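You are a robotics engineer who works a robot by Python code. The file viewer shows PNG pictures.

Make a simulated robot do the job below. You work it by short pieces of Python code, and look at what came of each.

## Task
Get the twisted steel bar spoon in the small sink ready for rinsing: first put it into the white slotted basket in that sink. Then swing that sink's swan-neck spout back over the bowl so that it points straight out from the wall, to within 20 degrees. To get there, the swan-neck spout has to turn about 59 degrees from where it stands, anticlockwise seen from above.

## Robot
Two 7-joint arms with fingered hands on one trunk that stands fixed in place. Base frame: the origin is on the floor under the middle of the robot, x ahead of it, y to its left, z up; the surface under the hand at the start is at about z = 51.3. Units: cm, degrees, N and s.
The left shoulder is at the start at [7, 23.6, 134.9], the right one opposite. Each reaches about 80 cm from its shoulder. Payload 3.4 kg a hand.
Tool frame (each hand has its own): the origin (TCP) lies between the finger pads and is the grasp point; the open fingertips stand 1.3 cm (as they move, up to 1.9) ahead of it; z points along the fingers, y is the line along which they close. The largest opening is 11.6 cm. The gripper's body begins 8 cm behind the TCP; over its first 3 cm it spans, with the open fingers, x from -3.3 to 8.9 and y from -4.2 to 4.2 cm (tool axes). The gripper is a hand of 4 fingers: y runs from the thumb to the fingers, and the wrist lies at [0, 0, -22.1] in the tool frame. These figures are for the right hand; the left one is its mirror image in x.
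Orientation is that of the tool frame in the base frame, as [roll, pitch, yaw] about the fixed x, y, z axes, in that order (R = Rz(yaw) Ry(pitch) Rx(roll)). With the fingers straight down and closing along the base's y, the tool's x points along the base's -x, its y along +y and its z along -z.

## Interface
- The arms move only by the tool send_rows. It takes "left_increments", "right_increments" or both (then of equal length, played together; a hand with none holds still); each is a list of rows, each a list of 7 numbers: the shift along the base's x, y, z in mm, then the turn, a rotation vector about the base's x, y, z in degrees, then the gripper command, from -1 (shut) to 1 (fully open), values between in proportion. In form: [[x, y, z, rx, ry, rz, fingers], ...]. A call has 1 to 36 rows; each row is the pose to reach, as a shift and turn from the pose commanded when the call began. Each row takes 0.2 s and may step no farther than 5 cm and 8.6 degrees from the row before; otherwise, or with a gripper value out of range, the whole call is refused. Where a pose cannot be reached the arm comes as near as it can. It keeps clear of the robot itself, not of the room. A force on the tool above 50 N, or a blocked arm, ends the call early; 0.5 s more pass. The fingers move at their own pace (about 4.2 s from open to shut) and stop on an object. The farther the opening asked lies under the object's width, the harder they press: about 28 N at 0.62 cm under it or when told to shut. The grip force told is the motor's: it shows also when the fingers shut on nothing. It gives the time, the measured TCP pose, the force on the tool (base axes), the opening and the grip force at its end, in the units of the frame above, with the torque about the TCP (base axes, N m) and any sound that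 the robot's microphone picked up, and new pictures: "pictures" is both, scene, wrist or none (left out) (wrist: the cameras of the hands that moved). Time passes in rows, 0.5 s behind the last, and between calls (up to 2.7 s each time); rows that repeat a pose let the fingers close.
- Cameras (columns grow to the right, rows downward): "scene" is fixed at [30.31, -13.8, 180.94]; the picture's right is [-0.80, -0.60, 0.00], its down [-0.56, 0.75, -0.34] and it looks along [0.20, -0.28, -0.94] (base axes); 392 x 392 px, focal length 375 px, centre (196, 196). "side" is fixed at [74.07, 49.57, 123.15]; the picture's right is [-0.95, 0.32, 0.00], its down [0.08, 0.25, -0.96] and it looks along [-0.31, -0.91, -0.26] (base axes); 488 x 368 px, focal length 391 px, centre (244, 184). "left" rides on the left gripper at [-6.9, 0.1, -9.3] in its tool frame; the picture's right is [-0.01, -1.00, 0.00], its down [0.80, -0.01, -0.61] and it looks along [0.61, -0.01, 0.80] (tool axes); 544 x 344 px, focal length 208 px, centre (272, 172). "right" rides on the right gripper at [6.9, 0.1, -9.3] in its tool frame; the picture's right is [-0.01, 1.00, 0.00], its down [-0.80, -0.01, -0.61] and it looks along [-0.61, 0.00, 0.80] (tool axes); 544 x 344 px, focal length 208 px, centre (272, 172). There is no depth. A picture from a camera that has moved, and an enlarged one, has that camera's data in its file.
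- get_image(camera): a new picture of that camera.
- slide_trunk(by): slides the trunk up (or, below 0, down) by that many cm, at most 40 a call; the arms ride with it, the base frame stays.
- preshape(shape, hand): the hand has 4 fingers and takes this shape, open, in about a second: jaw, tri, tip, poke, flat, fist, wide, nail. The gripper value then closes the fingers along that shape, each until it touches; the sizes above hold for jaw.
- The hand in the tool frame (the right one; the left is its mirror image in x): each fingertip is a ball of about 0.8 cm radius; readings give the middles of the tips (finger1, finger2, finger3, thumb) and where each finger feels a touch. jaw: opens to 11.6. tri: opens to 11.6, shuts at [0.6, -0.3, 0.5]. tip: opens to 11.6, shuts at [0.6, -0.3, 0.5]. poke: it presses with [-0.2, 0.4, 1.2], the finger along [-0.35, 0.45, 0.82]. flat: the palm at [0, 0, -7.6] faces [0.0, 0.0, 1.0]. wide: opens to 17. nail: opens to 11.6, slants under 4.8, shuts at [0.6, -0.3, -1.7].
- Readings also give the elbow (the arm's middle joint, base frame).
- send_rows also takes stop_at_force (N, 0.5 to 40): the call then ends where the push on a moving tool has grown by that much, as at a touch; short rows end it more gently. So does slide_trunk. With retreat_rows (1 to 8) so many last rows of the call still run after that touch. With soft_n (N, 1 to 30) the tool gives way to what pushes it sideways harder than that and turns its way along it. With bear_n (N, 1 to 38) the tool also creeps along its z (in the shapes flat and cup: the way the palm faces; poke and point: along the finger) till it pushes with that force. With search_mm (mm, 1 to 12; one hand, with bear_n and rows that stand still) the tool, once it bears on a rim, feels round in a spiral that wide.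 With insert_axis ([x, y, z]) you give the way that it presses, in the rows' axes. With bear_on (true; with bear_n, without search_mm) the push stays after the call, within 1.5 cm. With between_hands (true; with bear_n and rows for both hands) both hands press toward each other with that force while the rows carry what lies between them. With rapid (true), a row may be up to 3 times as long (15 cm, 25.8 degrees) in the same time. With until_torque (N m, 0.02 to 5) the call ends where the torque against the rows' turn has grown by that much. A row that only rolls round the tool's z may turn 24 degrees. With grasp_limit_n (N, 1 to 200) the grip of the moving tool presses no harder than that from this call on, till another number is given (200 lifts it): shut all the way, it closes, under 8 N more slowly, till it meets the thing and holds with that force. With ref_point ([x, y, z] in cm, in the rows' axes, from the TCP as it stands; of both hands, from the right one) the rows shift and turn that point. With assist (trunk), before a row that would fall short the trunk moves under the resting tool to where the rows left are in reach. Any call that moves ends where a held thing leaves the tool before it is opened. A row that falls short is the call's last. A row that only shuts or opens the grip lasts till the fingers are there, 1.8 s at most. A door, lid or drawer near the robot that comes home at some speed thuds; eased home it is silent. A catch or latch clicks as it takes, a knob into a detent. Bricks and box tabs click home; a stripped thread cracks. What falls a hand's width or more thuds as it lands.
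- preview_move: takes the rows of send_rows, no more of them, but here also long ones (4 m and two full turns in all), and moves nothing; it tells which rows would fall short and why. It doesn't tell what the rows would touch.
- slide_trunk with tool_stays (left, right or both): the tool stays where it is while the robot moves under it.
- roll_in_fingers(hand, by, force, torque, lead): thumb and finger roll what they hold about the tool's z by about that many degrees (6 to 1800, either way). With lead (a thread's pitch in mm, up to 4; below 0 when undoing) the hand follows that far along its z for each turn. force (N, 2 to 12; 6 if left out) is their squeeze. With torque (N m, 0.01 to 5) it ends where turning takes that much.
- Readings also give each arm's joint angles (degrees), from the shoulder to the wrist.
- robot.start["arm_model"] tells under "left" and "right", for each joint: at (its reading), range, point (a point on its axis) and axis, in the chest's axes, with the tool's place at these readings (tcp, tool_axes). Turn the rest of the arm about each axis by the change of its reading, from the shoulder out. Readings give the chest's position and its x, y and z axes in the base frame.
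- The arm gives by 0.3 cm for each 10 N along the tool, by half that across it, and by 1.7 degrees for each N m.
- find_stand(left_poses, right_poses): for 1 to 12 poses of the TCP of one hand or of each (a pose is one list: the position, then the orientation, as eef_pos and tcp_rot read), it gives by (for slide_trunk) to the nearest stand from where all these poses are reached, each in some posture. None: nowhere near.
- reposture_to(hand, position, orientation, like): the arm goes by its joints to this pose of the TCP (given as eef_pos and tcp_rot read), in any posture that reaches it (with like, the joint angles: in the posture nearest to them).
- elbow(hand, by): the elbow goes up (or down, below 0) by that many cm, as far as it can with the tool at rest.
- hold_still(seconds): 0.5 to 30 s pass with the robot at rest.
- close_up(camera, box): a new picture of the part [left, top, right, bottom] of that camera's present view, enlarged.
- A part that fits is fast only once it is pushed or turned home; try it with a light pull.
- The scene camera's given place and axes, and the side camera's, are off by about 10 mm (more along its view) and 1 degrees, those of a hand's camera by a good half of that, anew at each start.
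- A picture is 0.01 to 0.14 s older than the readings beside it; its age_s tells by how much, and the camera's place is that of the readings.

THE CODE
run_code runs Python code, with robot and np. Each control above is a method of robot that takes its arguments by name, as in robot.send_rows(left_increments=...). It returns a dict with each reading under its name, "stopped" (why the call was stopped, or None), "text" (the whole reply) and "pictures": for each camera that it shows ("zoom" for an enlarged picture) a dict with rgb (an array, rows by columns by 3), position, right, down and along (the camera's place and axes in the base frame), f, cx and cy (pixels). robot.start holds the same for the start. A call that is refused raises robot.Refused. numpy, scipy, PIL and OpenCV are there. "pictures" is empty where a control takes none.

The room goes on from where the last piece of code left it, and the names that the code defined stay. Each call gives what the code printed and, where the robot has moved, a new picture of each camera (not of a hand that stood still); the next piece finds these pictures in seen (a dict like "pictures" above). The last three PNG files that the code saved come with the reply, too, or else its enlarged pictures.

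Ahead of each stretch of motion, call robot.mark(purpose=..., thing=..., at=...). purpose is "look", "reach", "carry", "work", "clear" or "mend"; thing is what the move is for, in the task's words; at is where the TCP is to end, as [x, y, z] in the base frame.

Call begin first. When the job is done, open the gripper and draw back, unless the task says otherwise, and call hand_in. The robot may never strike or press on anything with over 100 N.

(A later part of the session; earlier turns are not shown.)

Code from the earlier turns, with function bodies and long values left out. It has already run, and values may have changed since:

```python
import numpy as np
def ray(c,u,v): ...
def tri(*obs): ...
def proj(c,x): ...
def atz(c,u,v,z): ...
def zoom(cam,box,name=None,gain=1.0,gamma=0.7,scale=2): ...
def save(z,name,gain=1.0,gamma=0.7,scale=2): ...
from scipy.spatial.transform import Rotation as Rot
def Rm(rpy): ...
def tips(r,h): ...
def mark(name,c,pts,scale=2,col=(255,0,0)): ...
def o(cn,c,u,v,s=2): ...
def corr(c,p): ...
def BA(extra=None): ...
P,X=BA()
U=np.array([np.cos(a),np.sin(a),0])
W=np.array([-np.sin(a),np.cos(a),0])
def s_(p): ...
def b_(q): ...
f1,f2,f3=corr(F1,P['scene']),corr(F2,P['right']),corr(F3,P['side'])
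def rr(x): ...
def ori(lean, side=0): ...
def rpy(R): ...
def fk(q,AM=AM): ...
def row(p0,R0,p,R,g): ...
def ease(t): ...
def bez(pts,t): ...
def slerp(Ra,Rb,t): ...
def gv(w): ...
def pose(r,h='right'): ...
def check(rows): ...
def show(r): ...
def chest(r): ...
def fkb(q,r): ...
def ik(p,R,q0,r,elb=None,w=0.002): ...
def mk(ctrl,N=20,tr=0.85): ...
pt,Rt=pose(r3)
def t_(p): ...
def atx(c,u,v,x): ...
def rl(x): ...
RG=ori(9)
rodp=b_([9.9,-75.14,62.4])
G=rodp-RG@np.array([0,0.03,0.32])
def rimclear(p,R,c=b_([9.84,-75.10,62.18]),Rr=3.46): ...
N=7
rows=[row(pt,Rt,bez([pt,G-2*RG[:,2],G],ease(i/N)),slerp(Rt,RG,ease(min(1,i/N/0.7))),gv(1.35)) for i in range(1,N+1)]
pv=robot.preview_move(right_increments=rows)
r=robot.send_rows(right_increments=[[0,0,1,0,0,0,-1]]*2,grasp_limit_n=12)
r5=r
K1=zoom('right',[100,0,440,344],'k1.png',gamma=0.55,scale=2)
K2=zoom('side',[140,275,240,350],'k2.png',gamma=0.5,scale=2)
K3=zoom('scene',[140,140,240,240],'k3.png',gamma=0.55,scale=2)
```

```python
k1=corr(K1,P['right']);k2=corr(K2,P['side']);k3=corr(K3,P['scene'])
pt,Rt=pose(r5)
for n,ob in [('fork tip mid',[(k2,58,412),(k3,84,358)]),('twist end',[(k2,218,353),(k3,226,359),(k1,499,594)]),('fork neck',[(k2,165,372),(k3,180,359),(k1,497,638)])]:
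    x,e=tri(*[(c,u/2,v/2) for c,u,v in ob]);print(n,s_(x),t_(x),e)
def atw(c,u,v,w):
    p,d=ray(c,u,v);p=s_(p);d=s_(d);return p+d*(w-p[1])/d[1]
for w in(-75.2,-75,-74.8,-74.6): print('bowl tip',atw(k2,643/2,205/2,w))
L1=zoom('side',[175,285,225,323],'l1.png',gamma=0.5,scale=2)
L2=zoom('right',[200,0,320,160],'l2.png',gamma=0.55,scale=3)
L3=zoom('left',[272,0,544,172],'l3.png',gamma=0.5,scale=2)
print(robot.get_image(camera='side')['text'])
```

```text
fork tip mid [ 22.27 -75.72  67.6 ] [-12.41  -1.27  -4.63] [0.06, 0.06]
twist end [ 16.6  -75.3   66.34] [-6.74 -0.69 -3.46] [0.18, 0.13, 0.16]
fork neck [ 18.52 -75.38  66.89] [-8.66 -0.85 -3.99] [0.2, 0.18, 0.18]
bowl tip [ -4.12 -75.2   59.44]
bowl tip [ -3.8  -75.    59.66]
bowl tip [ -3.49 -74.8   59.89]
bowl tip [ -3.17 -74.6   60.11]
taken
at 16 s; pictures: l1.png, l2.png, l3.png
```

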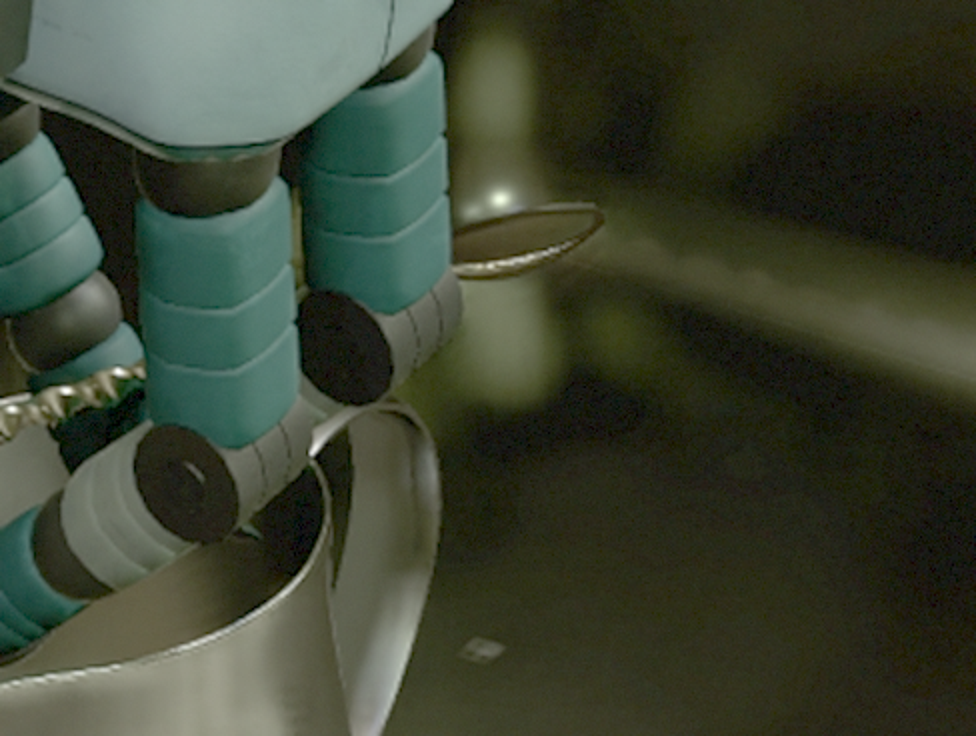

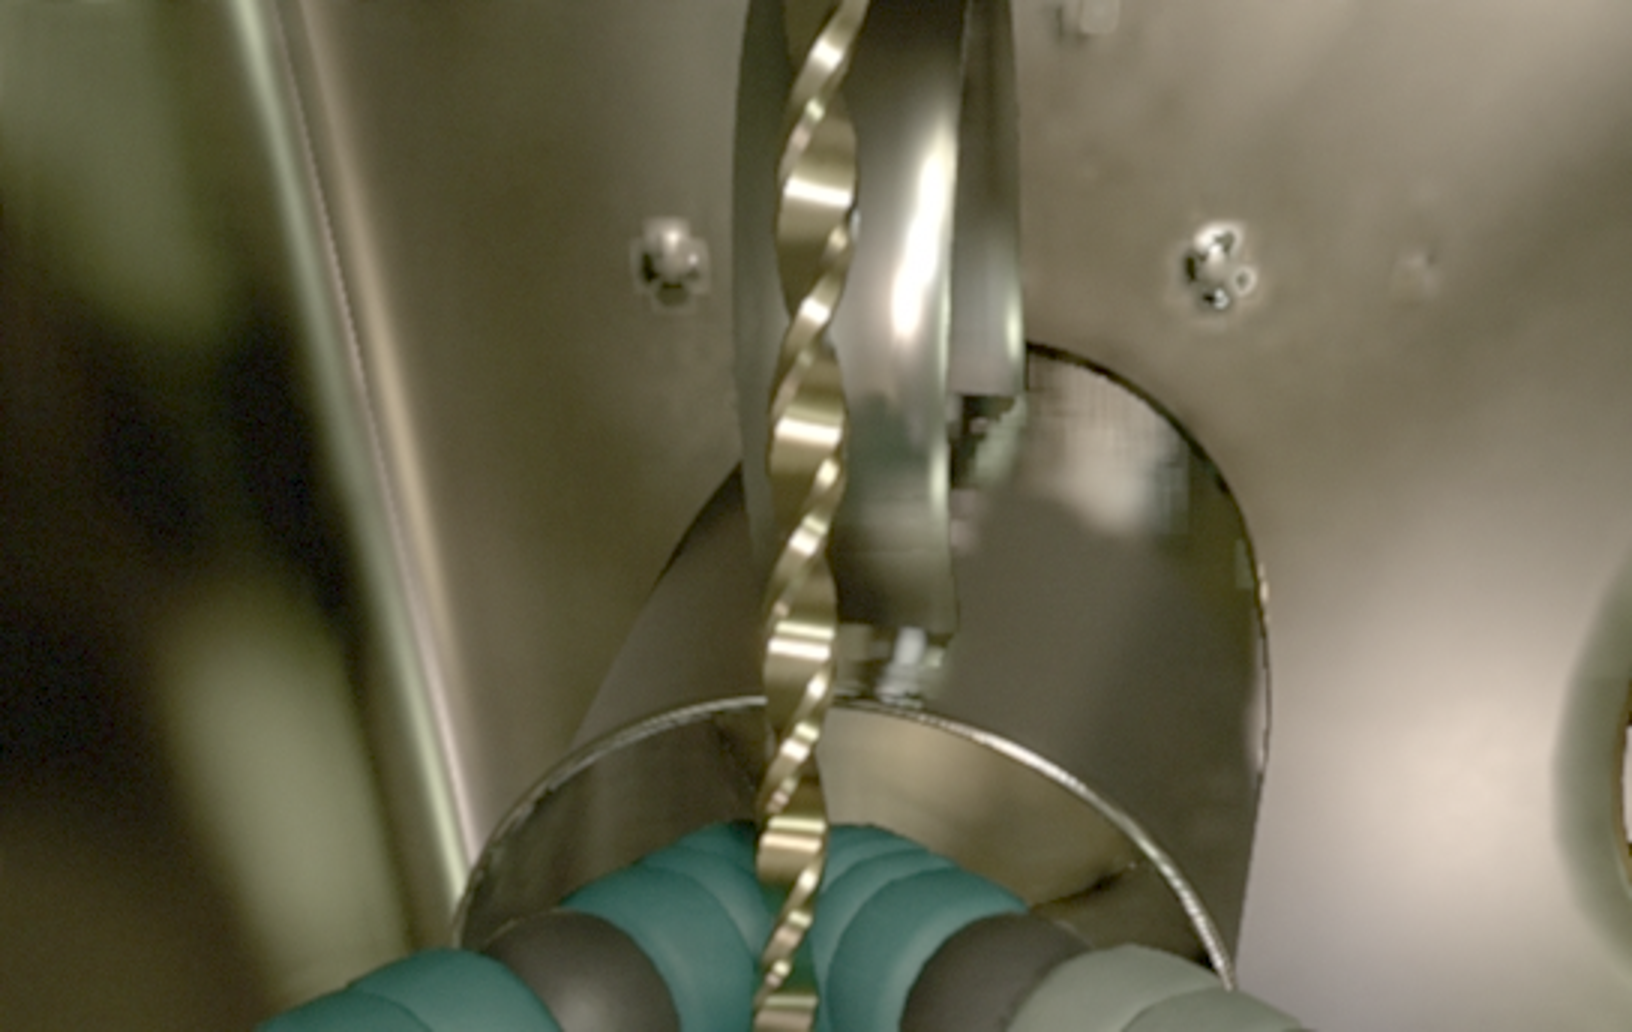

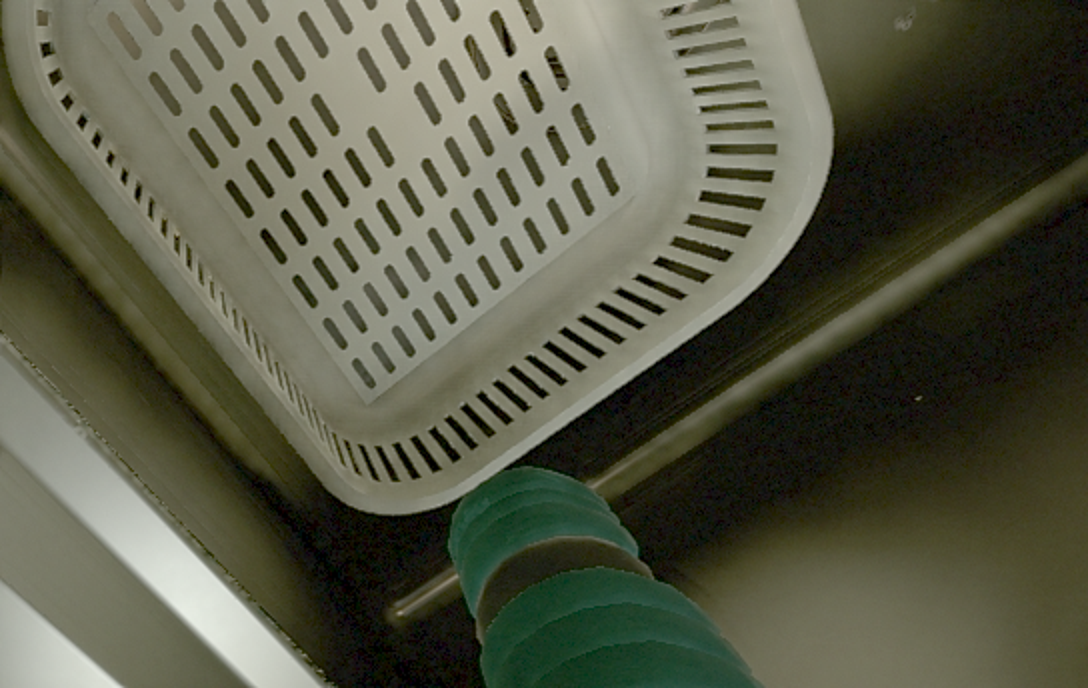

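```python
print('handle near edge',[atw(f3,u/2,v/2,-74.35) for u,v in [(503,288),(525,268),(548,258),(570,265),(582,300)]])
print('handle far edge',[atw(f3,u/2,v/2,-75.8) for u,v in [(465,255),(478,245),(495,239)]])
robot.mark(purpose='mend',thing='twisted steel bar spoon',at=list(map(float,pt)))
r=robot.send_rows(right_increments=[[0,0,0,0,0,0,gv(w)] for w in (0.35,0.35,0.7,0.7,1.05)]);show(r);r6=r
K1=zoom('right',[100,0,440,344],'k1.png',gamma=0.55,scale=3)
K2=zoom('side',[150,280,230,340],'k2.png',gamma=0.5,scale=2)
K3=zoom('scene',[140,140,240,240],'k3.png',gamma=0.55,scale=2)
```

```text
handle near edge [array([  5.11, -74.35,  60.57]), array([  4.19, -74.35,  60.58]), array([  3.22, -74.35,  60.3 ]), array([  2.3 , -74.35,  59.59]), array([  1.83, -74.35,  58.38])]
handle far edge [array([  4.53, -75.8 ,  60.7 ]), array([  3.99, -75.8 ,  60.66]), array([  3.28, -75.8 ,  60.43])]
stopped None
clock: 17.9
right_eef_pos: [60.32, -46.0, 62.78]
right_tcp_rot: [-170.8, 0.2, -135.1]
right_force: [-0.5, 0.6, 0.2]
right_mean force: [0.03, -0.09, -0.04]
right_moment: [-0.02, -0.02, 0.02]
right_width: 0.94
right_finger_force: 0.1
right_shape: jaw
right_fingertips: [[1.95, 1.25, 0.51], [-1.9, 1.25, 0.47], [-1.94, -1.26, 0.49], [1.89, -1.28, 0.54]]
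right_joint angles: [75.6, 42.3, -92.7, 41.1, -94.5, 67.0, 46.2]
right_elbow: [28.51, -39.94, 93.22]
right joints allow a turn about the tool's z of: [120.0, -210.0]
trunk travel left (down, up): [-49.5, 44.5]
chest position: [0.31, -0.23, 98.83]
chest axes: [[1.0, 0.0, -0.0032], [0.0, 1.0, 0.0016], [0.0032, -0.0016, 1.0]]
sink frame [  9.86 -75.21  62.78]
at 18 s; pictures: scene, right, side, k1.png, k2.png, k3.png
```

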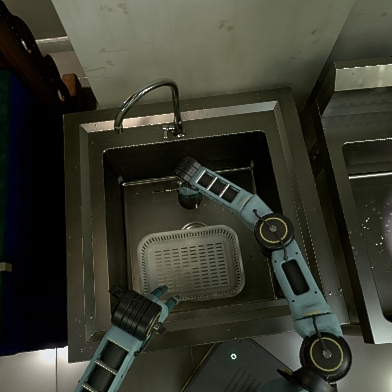

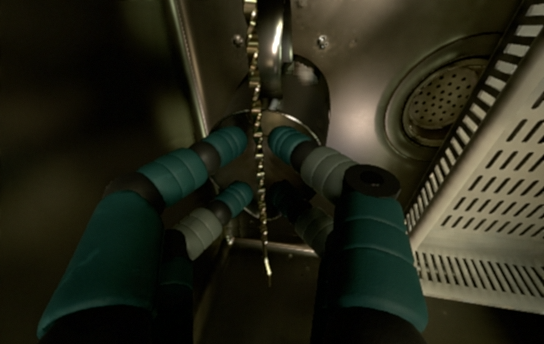

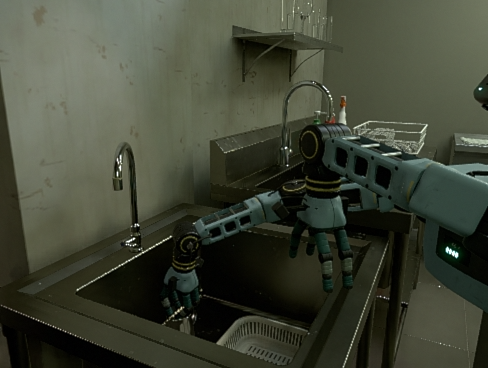

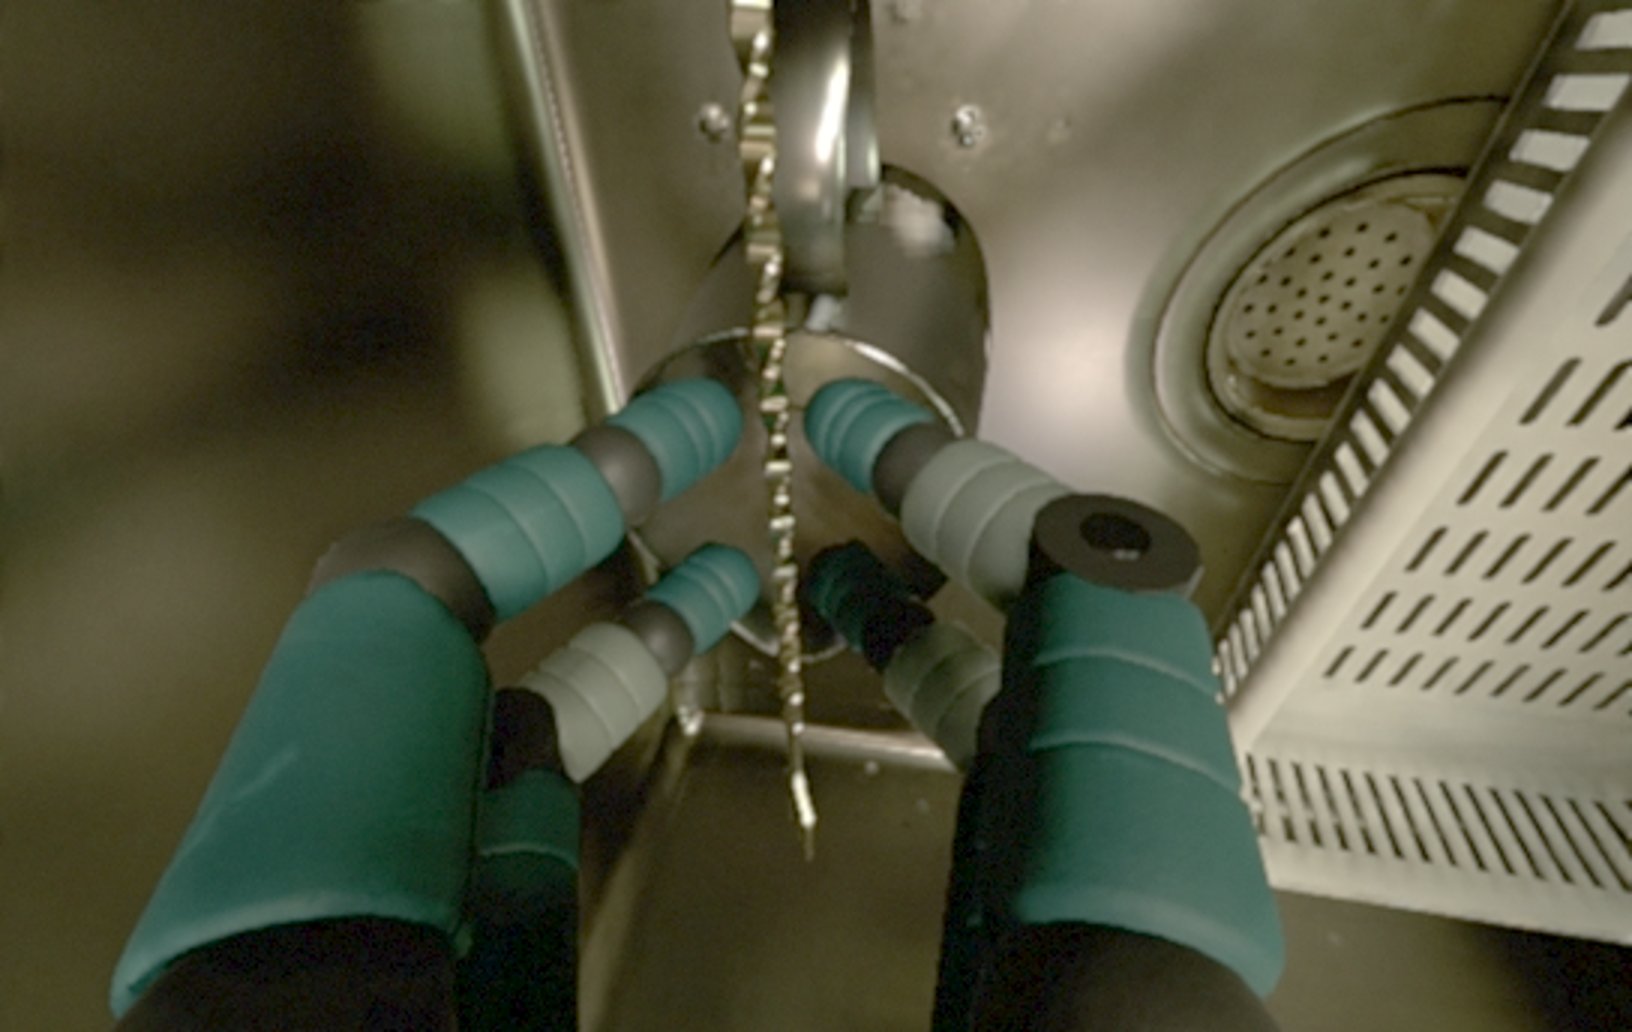

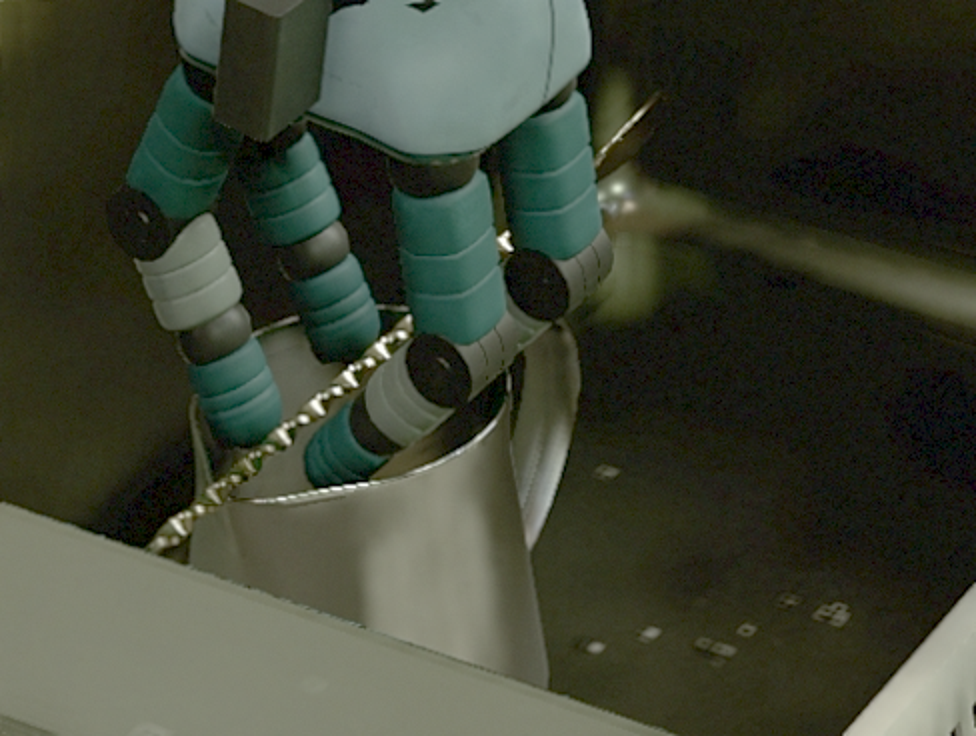

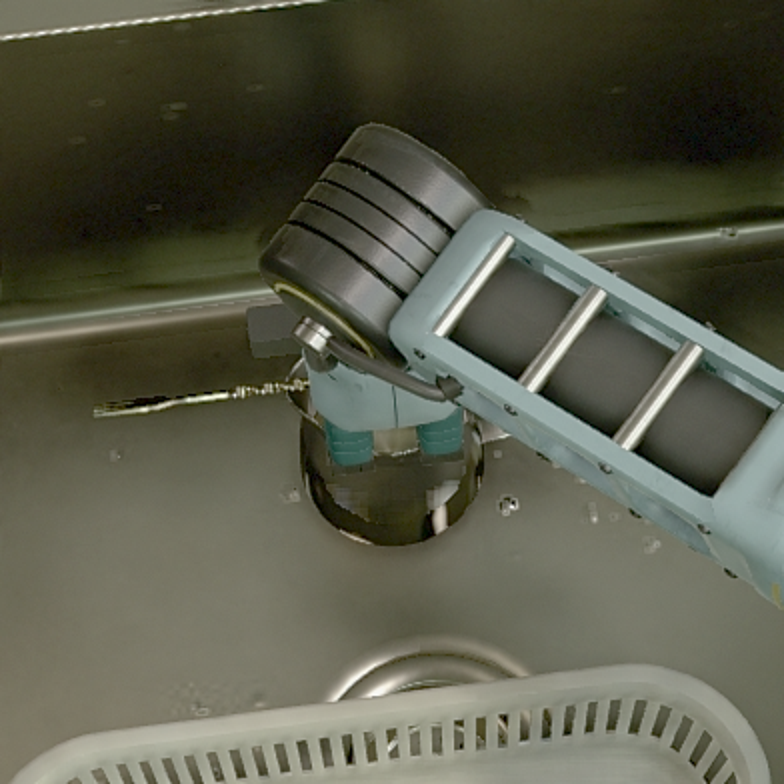

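```python
k1=corr(K1,P['right']);pt,Rt=pose(r6)
def attz(c,u,v,z):
    p,d=ray(c,u,v);p=t_(p);d=Rt.T@d;return p+d*(z-p[2])/d[2]
for uv in [(751,15),(758,132),(764,240),(768,328),(773,404),(778,468),(782,524),(785,585),(790,665),(795,750)]:
    print(attz(k1,uv[0]/3,uv[1]/3,0.28))
print('gap mid near',attz(k1,773/3,418/3,0.5),'far',attz(k1,781/3,580/3,0.5))
K4=zoom('right',[210,100,310,230],'k4.png',gamma=0.5,scale=3)
K5=zoom('scene',[140,165,190,215],'k5.png',gamma=0.55,scale=2)
```

```text
[ 7.23 -0.14  0.28]
[ 6.06 -0.13  0.28]
[ 4.76 -0.12  0.28]
[ 3.49 -0.13  0.28]
[ 2.2  -0.12  0.28]
[ 0.94 -0.09  0.28]
[-0.33 -0.06  0.28]
[-1.94 -0.06  0.28]
[-4.49 -0.03  0.28]
[-7.97 -0.    0.28]
gap mid near [ 1.82 -0.15  0.5 ] far [-2.   -0.15  0.5 ]
at 18 s; pictures: k4.png, k5.png
```

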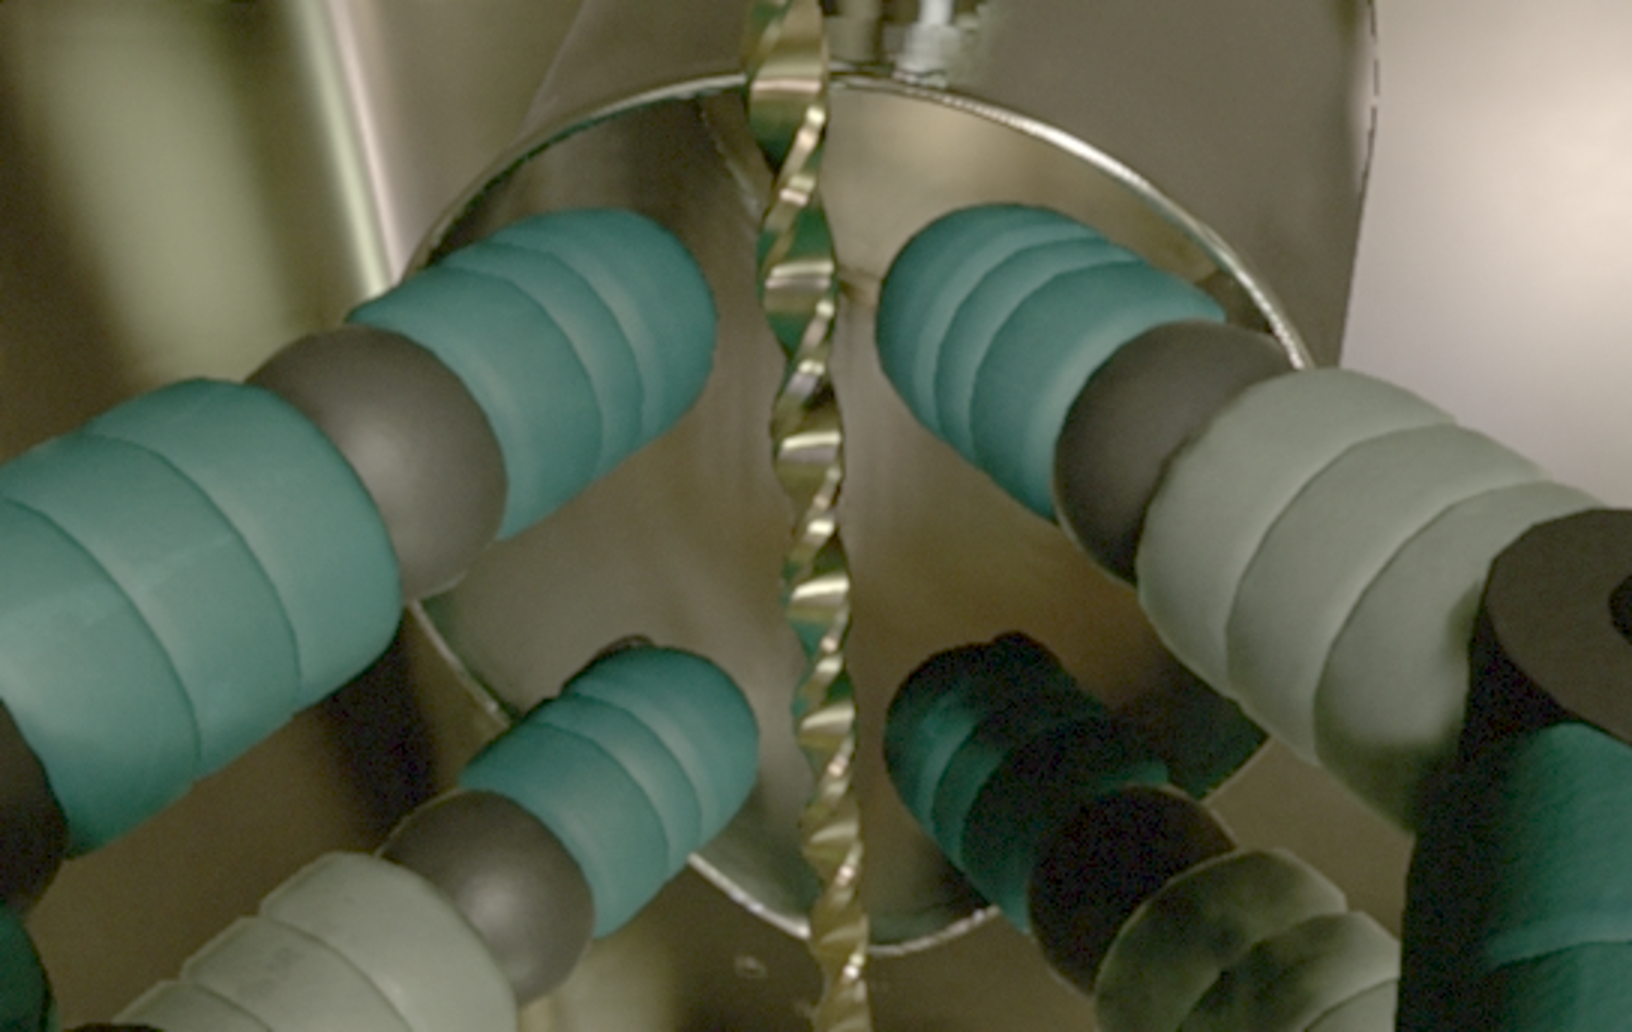

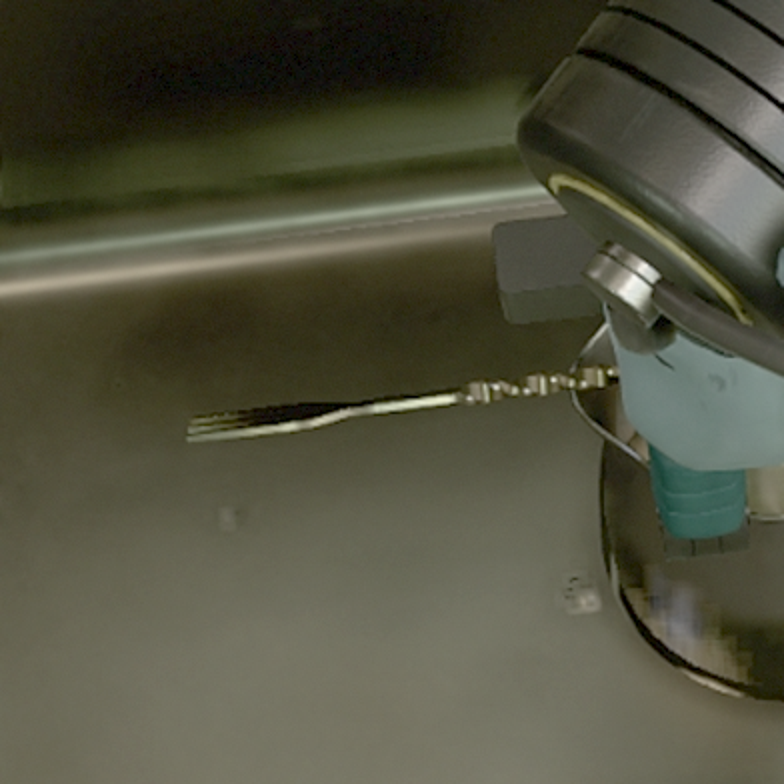

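```python
up=-Rt[:,2];al=-U
path=[(0,0.4,1.05),(0,1.0,1.05),(0.25,1.6,1.36),(1.0,1.85,1.36),(2.0,1.85,1.36),(2.7,1.55,1.36),(2.95,1.0,1.36),(2.95,0.45,1.36),(2.95,0.1,1.36)]
rows=[list(map(float,np.r_[(al*a+up*h)*10,0,0,0,gv(w)])) for a,h,w in path]
robot.mark(purpose='mend',thing='twisted steel bar spoon',at=list(map(float,pt+al*2.95+up*0.1)))
r=robot.send_rows(right_increments=rows,stop_at_force=4);show(r);r7=r
K1=zoom('right',[150,50,370,260],'k1.png',gamma=0.55,scale=3)
K2=zoom('side',[160,280,230,333],'k2.png',gamma=0.5,scale=2)
```

```text
stopped None
clock: 20.8
right_eef_pos: [58.13, -48.15, 62.85]
right_tcp_rot: [-170.9, 0.3, -135.2]
right_force: [0.2, 0.1, 0.2]
right_moment: [0.0, 0.03, 0.03]
right_width: 1.34
right_finger_force: 0.0
right_shape: jaw
right_fingertips: [[1.85, 1.49, 0.58], [-1.88, 1.49, 0.49], [-1.91, -1.6, 0.47], [1.84, -1.5, 0.46]]
right_joint angles: [75.3, 49.3, -92.8, 49.1, -95.1, 66.5, 47.3]
right_elbow: [26.35, -42.47, 93.72]
right joints allow a turn about the tool's z of: [120.0, -210.0]
trunk travel left (down, up): [-49.5, 44.5]
chest position: [0.3, -0.24, 98.83]
chest axes: [[1.0, 0.0, -0.0032], [0.0, 1.0, 0.0017], [0.0032, -0.0017, 1.0]]
sink frame [  6.79 -75.18  62.85]
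at 21 s; pictures: scene, right, side, k1.png, k2.png
```

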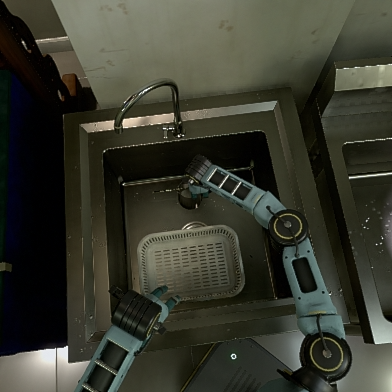

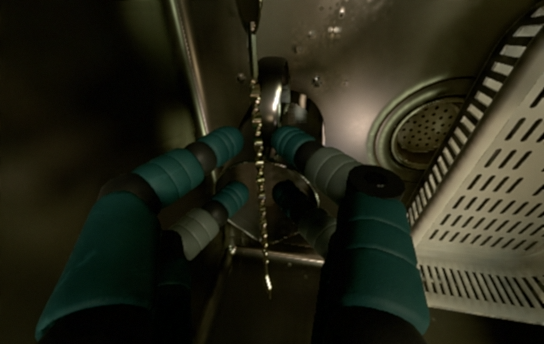

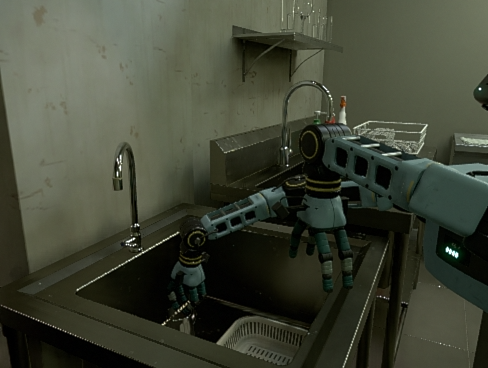

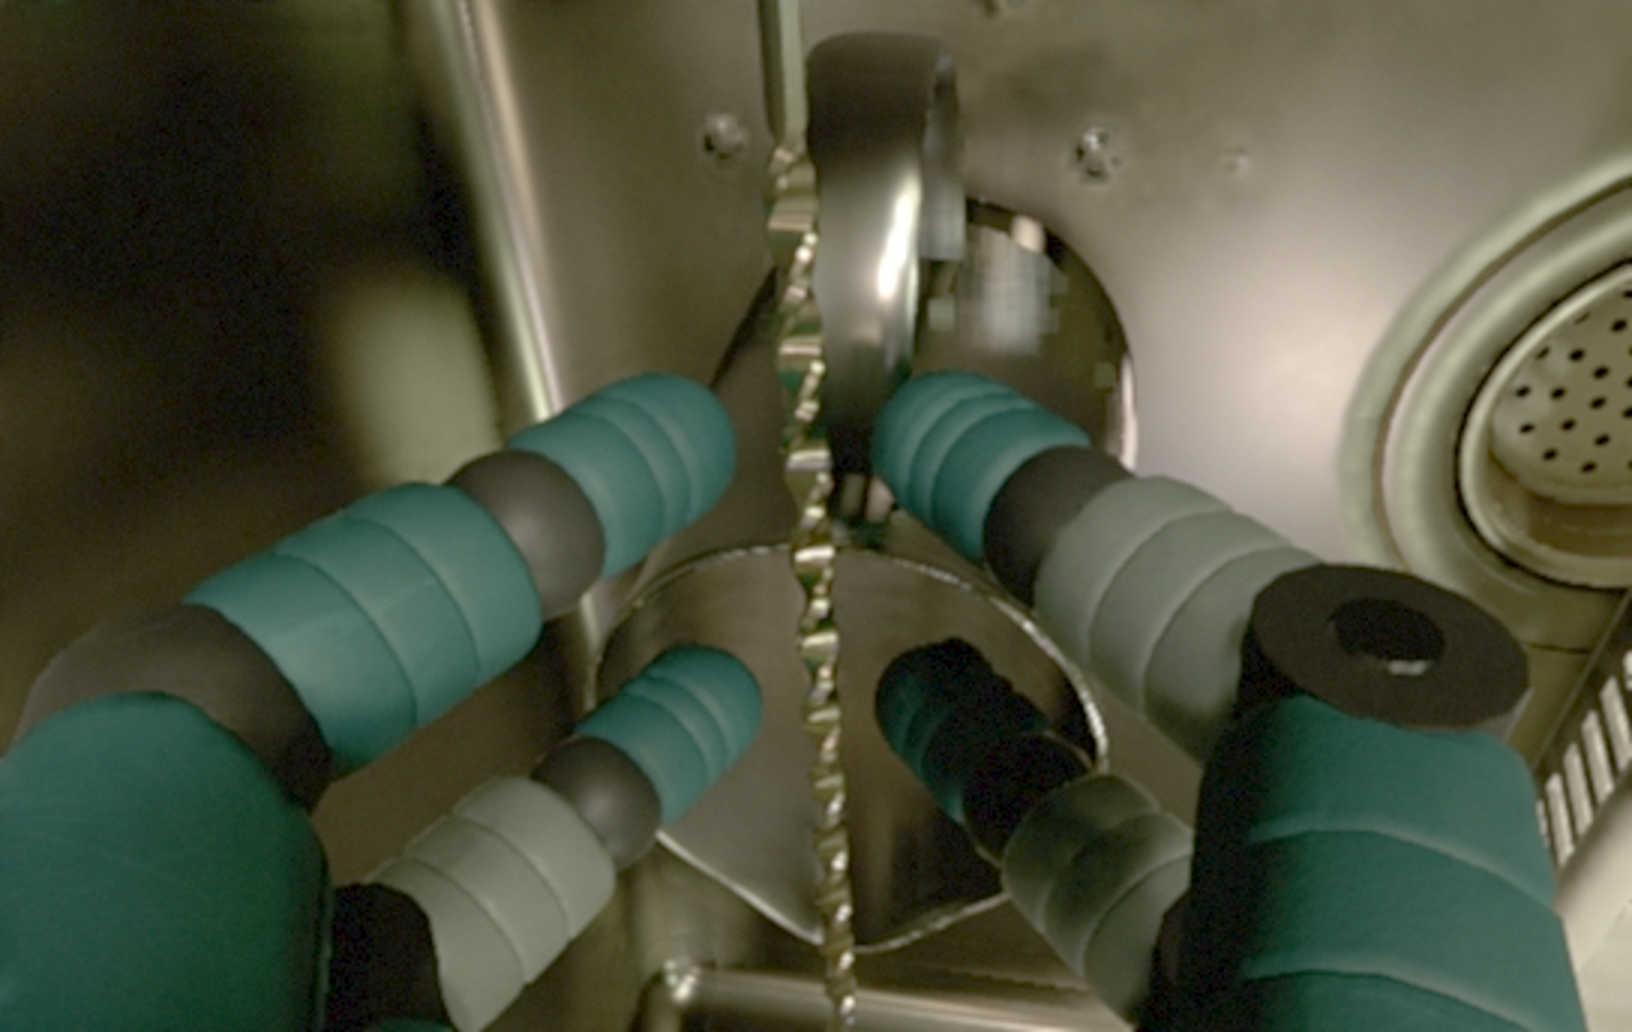

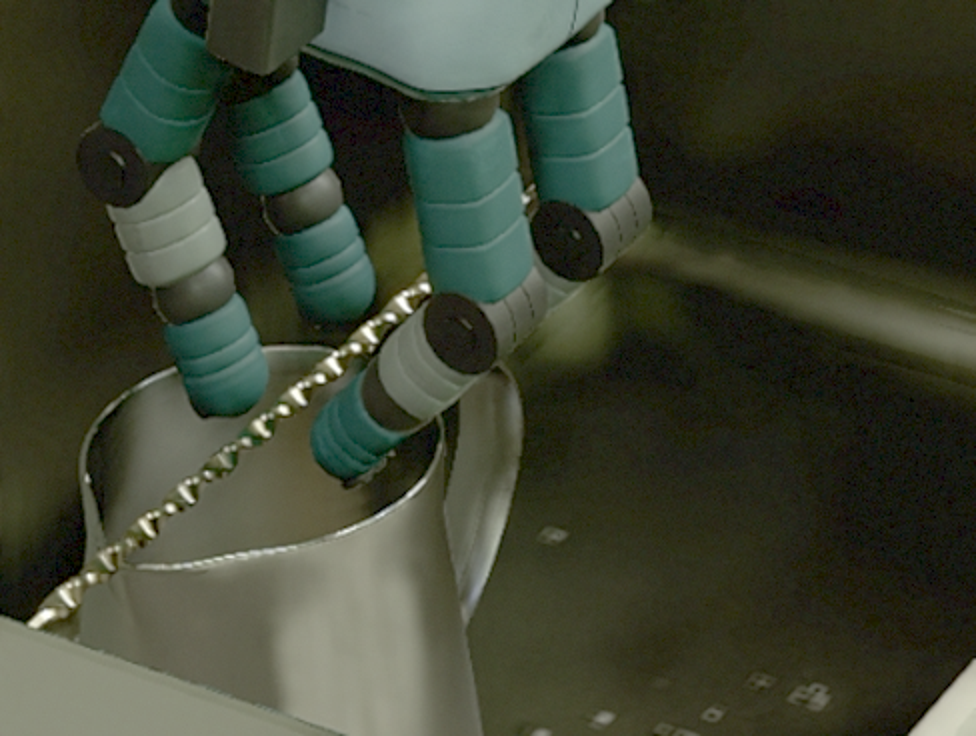

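```python
pt,Rt=pose(r7)
robot.mark(purpose='reach',thing='twisted steel bar spoon',at=list(map(float,pt)))
GW=0.2
r=robot.send_rows(right_increments=[[0,0,0,0,0,0,gv(w)] for w in (0.95,0.55,GW)],grasp_limit_n=10);show(r);r8=r
K1=zoom('right',[150,50,370,260],'k1.png',gamma=0.55,scale=3)
K2=zoom('side',[160,280,230,333],'k2.png',gamma=0.5,scale=2)
```

```text
stopped None
clock: 21.9
right_eef_pos: [58.14, -48.14, 62.85]
right_tcp_rot: [-170.8, 0.2, -135.1]
right_force: [-0.4, 0.3, 0.1]
right_mean force: [-0.17, 0.07, -0.11]
right_moment: [0.04, 0.01, -0.01]
right_width: 0.95
right_finger_force: 9.7
right_shape: jaw
right_fingertips: [[1.92, 0.73, 0.16], [-1.91, 0.76, 0.31], [-1.87, -0.98, 0.28], [1.91, -1.07, 0.28]]
right_touch: [[1.8, 0.05, 0.32], [-1.95, 0.23, 0.37], [-1.82, -0.37, 0.32], [1.98, -0.38, 0.31]]
right_joint angles: [75.3, 49.4, -92.8, 49.1, -95.1, 66.5, 47.3]
right_elbow: [26.35, -42.47, 93.72]
right joints allow a turn about the tool's z of: [120.0, -210.0]
trunk travel left (down, up): [-49.5, 44.5]
chest position: [0.3, -0.24, 98.83]
chest axes: [[1.0, 0.0, -0.0031], [0.0, 1.0, 0.0017], [0.0031, -0.0017, 1.0]]
sink frame [  6.81 -75.18  62.85]
at 22 s; pictures: scene, right, side, k1.png, k2.png
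```

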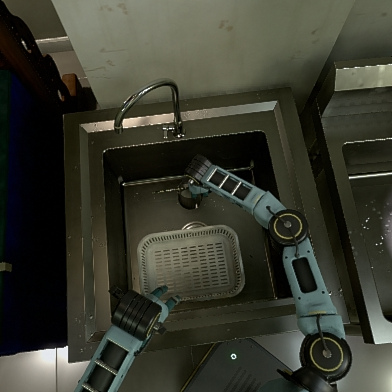

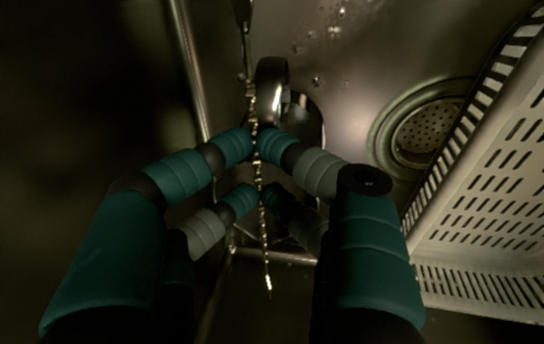

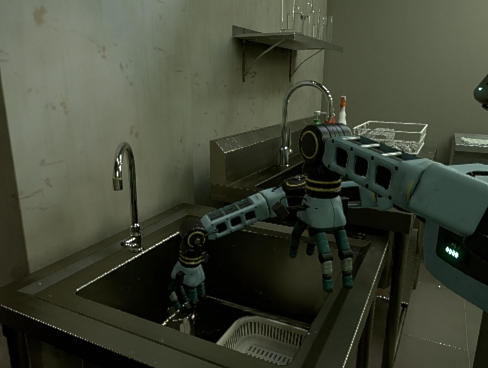

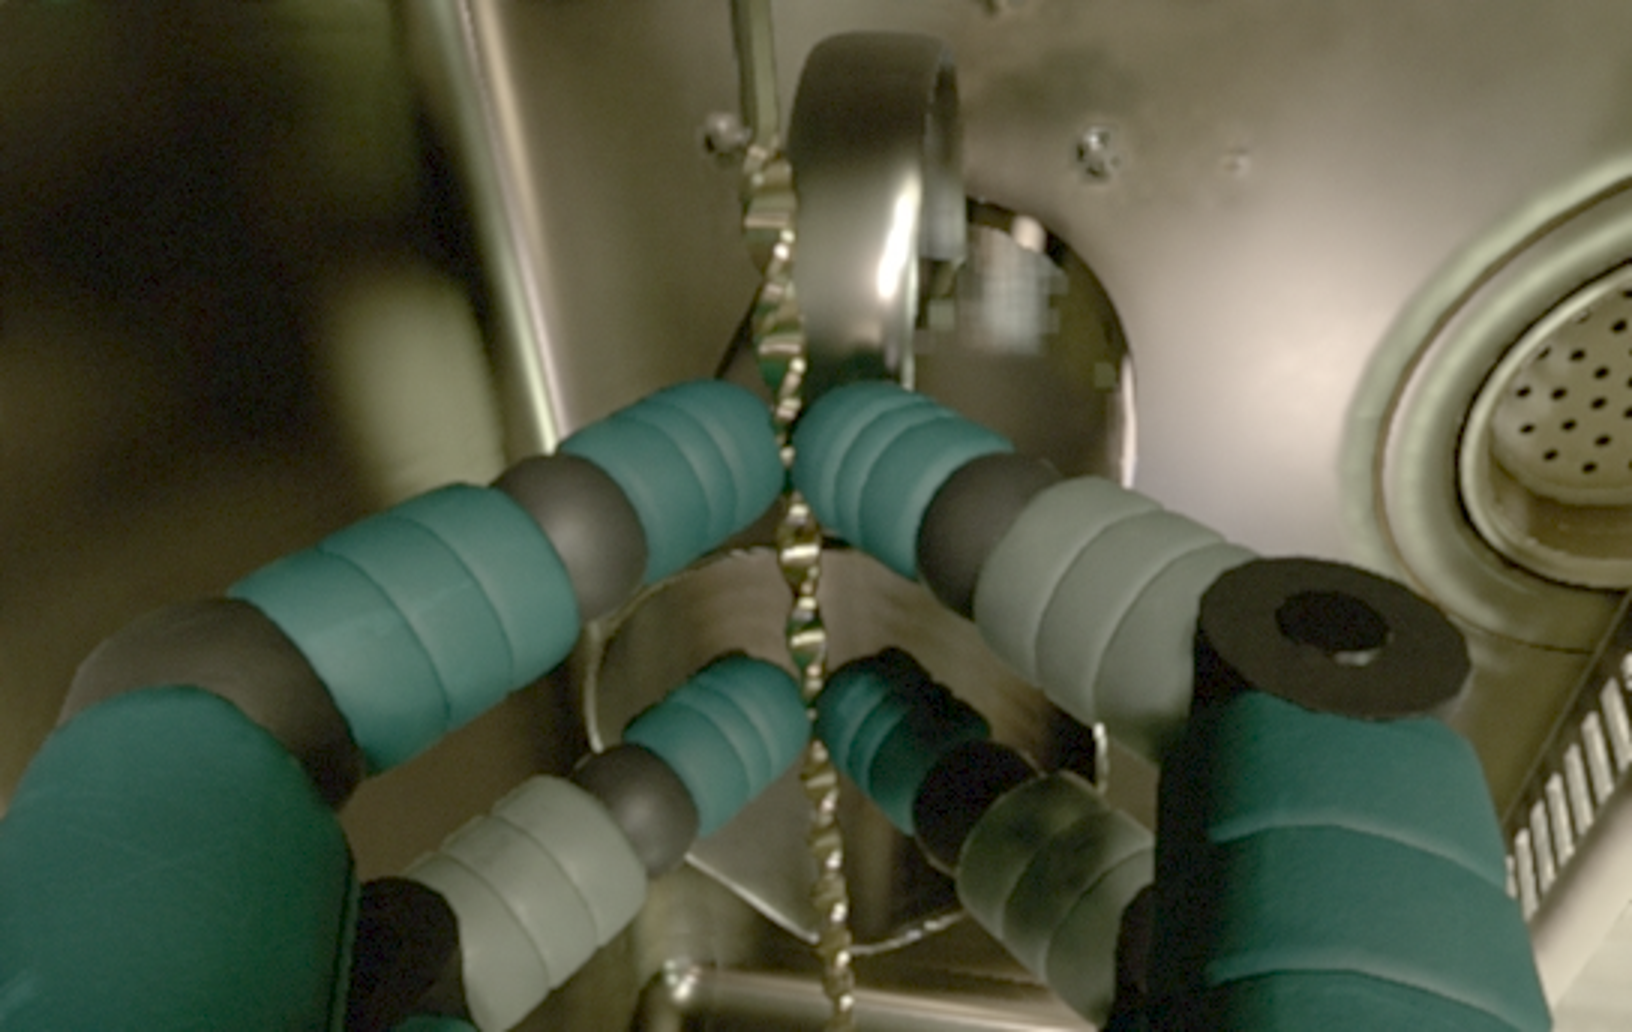

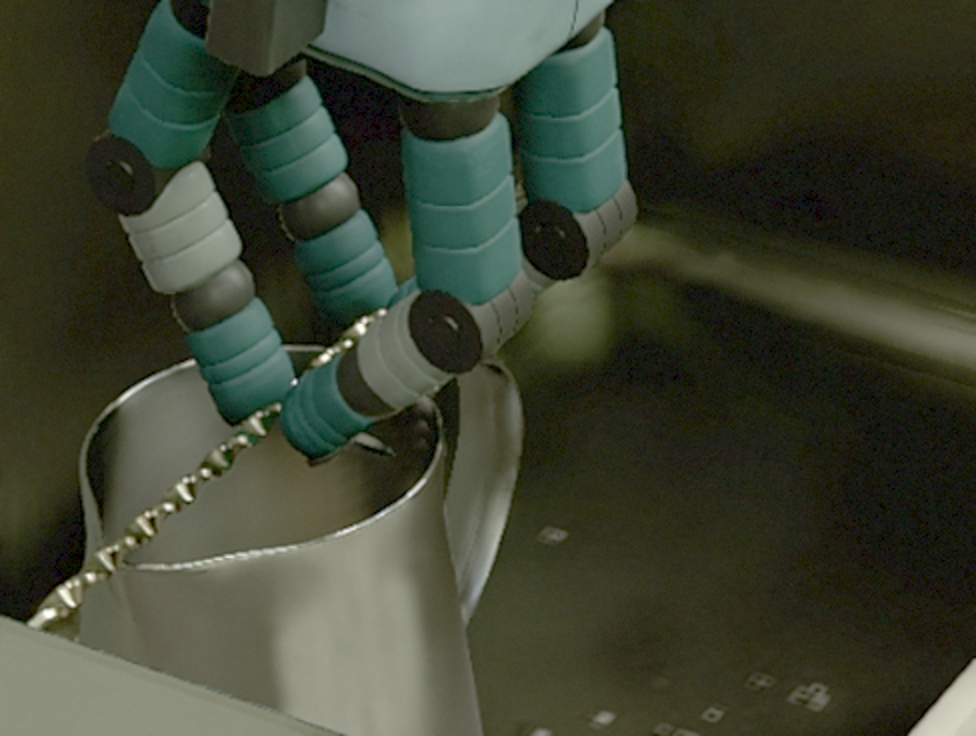

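```python
pt,Rt=pose(r8)
RB=Rot.from_rotvec([0,0,-18],degrees=True).as_matrix()@ori(3)
BC=b_([12.85,-50.3,52.95]);B=BC+3.0*RB[:,0];print('B',s_(B))
B1_=B+[0,0,2.0]
ctrl=[pt,pt+[0,0,6],pt+[0,0,6]+1.5*W,np.r_[B[:2],69],np.r_[B[:2],63],B1_]
N=18
rows=[row(pt,Rt,bez(ctrl,ease(i/N)),slerp(Rt,RB,ease(np.clip((i/N-0.28)/0.55,0,1))),gv(GW)) for i in range(1,N+1)]
for w in rows: print(s_(pt+np.array(w[:3])/10))
check(rows);pv=robot.preview_move(right_increments=rows+[row(pt,Rt,B,RB,gv(GW))]);print(pv['text'])
if pv['text'].startswith('every row'):
    robot.mark(purpose='carry',thing='twisted steel bar spoon',at=list(map(float,B)))
    r=robot.send_rows(right_increments=rows);show(r);r9=r
    K1=zoom('right',[0,0,544,344],'k1.png',gamma=0.6,scale=2)
    K2=zoom('side',[200,290,304,368],'k2.png',gamma=0.55,scale=2)
    K3=zoom('left',[240,0,440,126],'k3.png',gamma=0.6,scale=2)
```

```text
B [ 10.   -49.37  52.95]
[  6.81 -75.17  63.11]
[  6.81 -75.15  63.81]
[  6.82 -75.02  64.77]
[  6.86 -74.59  65.79]
[  6.97 -73.61  66.71]
[  7.17 -71.84  67.41]
[  7.49 -69.16  67.79]
[  7.92 -65.7   67.79]
[  8.4  -61.81  67.36]
[  8.89 -57.96  66.48]
[  9.31 -54.64  65.17]
[  9.63 -52.16  63.5 ]
[  9.84 -50.59  61.6 ]
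[  9.94 -49.78  59.63]
[  9.99 -49.46  57.8 ]
[ 10.   -49.38  56.3 ]
[ 10.   -49.37  55.31]
[ 10.   -49.37  54.95]
n 18 max step cm 3.972333341090542 deg 2.8016922979051238
every row is in reach
right fingertips at the last pose, as now bent (base frame): [[40.2, -27.9, 52.8], [43.6, -26.1, 52.7], [44.3, -27.5, 52.8], [41.0, -29.4, 52.8]]
stopped None
clock: 26.8
right_eef_pos: [42.08, -27.62, 55.13]
right_tcp_rot: [-177.2, -0.3, -152.5]
right_force: [0.4, -0.5, -0.7]
right_moment: [-0.04, 0.01, -0.04]
right_width: 0.94
right_finger_force: 10.0
right_shape: jaw
right_fingertips: [[1.92, 0.73, 0.16], [-1.91, 0.76, 0.31], [-1.87, -0.98, 0.28], [1.91, -1.07, 0.28]]
right_touch: [[1.81, 0.08, 0.24], [-1.87, 0.22, 0.4], [-1.86, -0.35, 0.39], [1.83, -0.4, 0.22]]
right_joint angles: [69.2, 57.7, -103.8, 102.2, -112.4, 63.8, 114.7]
right_elbow: [22.75, -45.03, 92.48]
right joints allow a turn about the tool's z of: [60.0, -290.0]
trunk travel left (down, up): [-49.5, 44.5]
chest position: [0.26, -0.21, 98.85]
chest axes: [[1.0, 0.0, -0.0028], [0.0, 1.0, 0.0014], [0.0028, -0.0014, 1.0]]
sink frame [ 10.05 -49.32  55.13]
at 27 s; pictures: scene, right, side, k1.png, k2.png, k3.png
```

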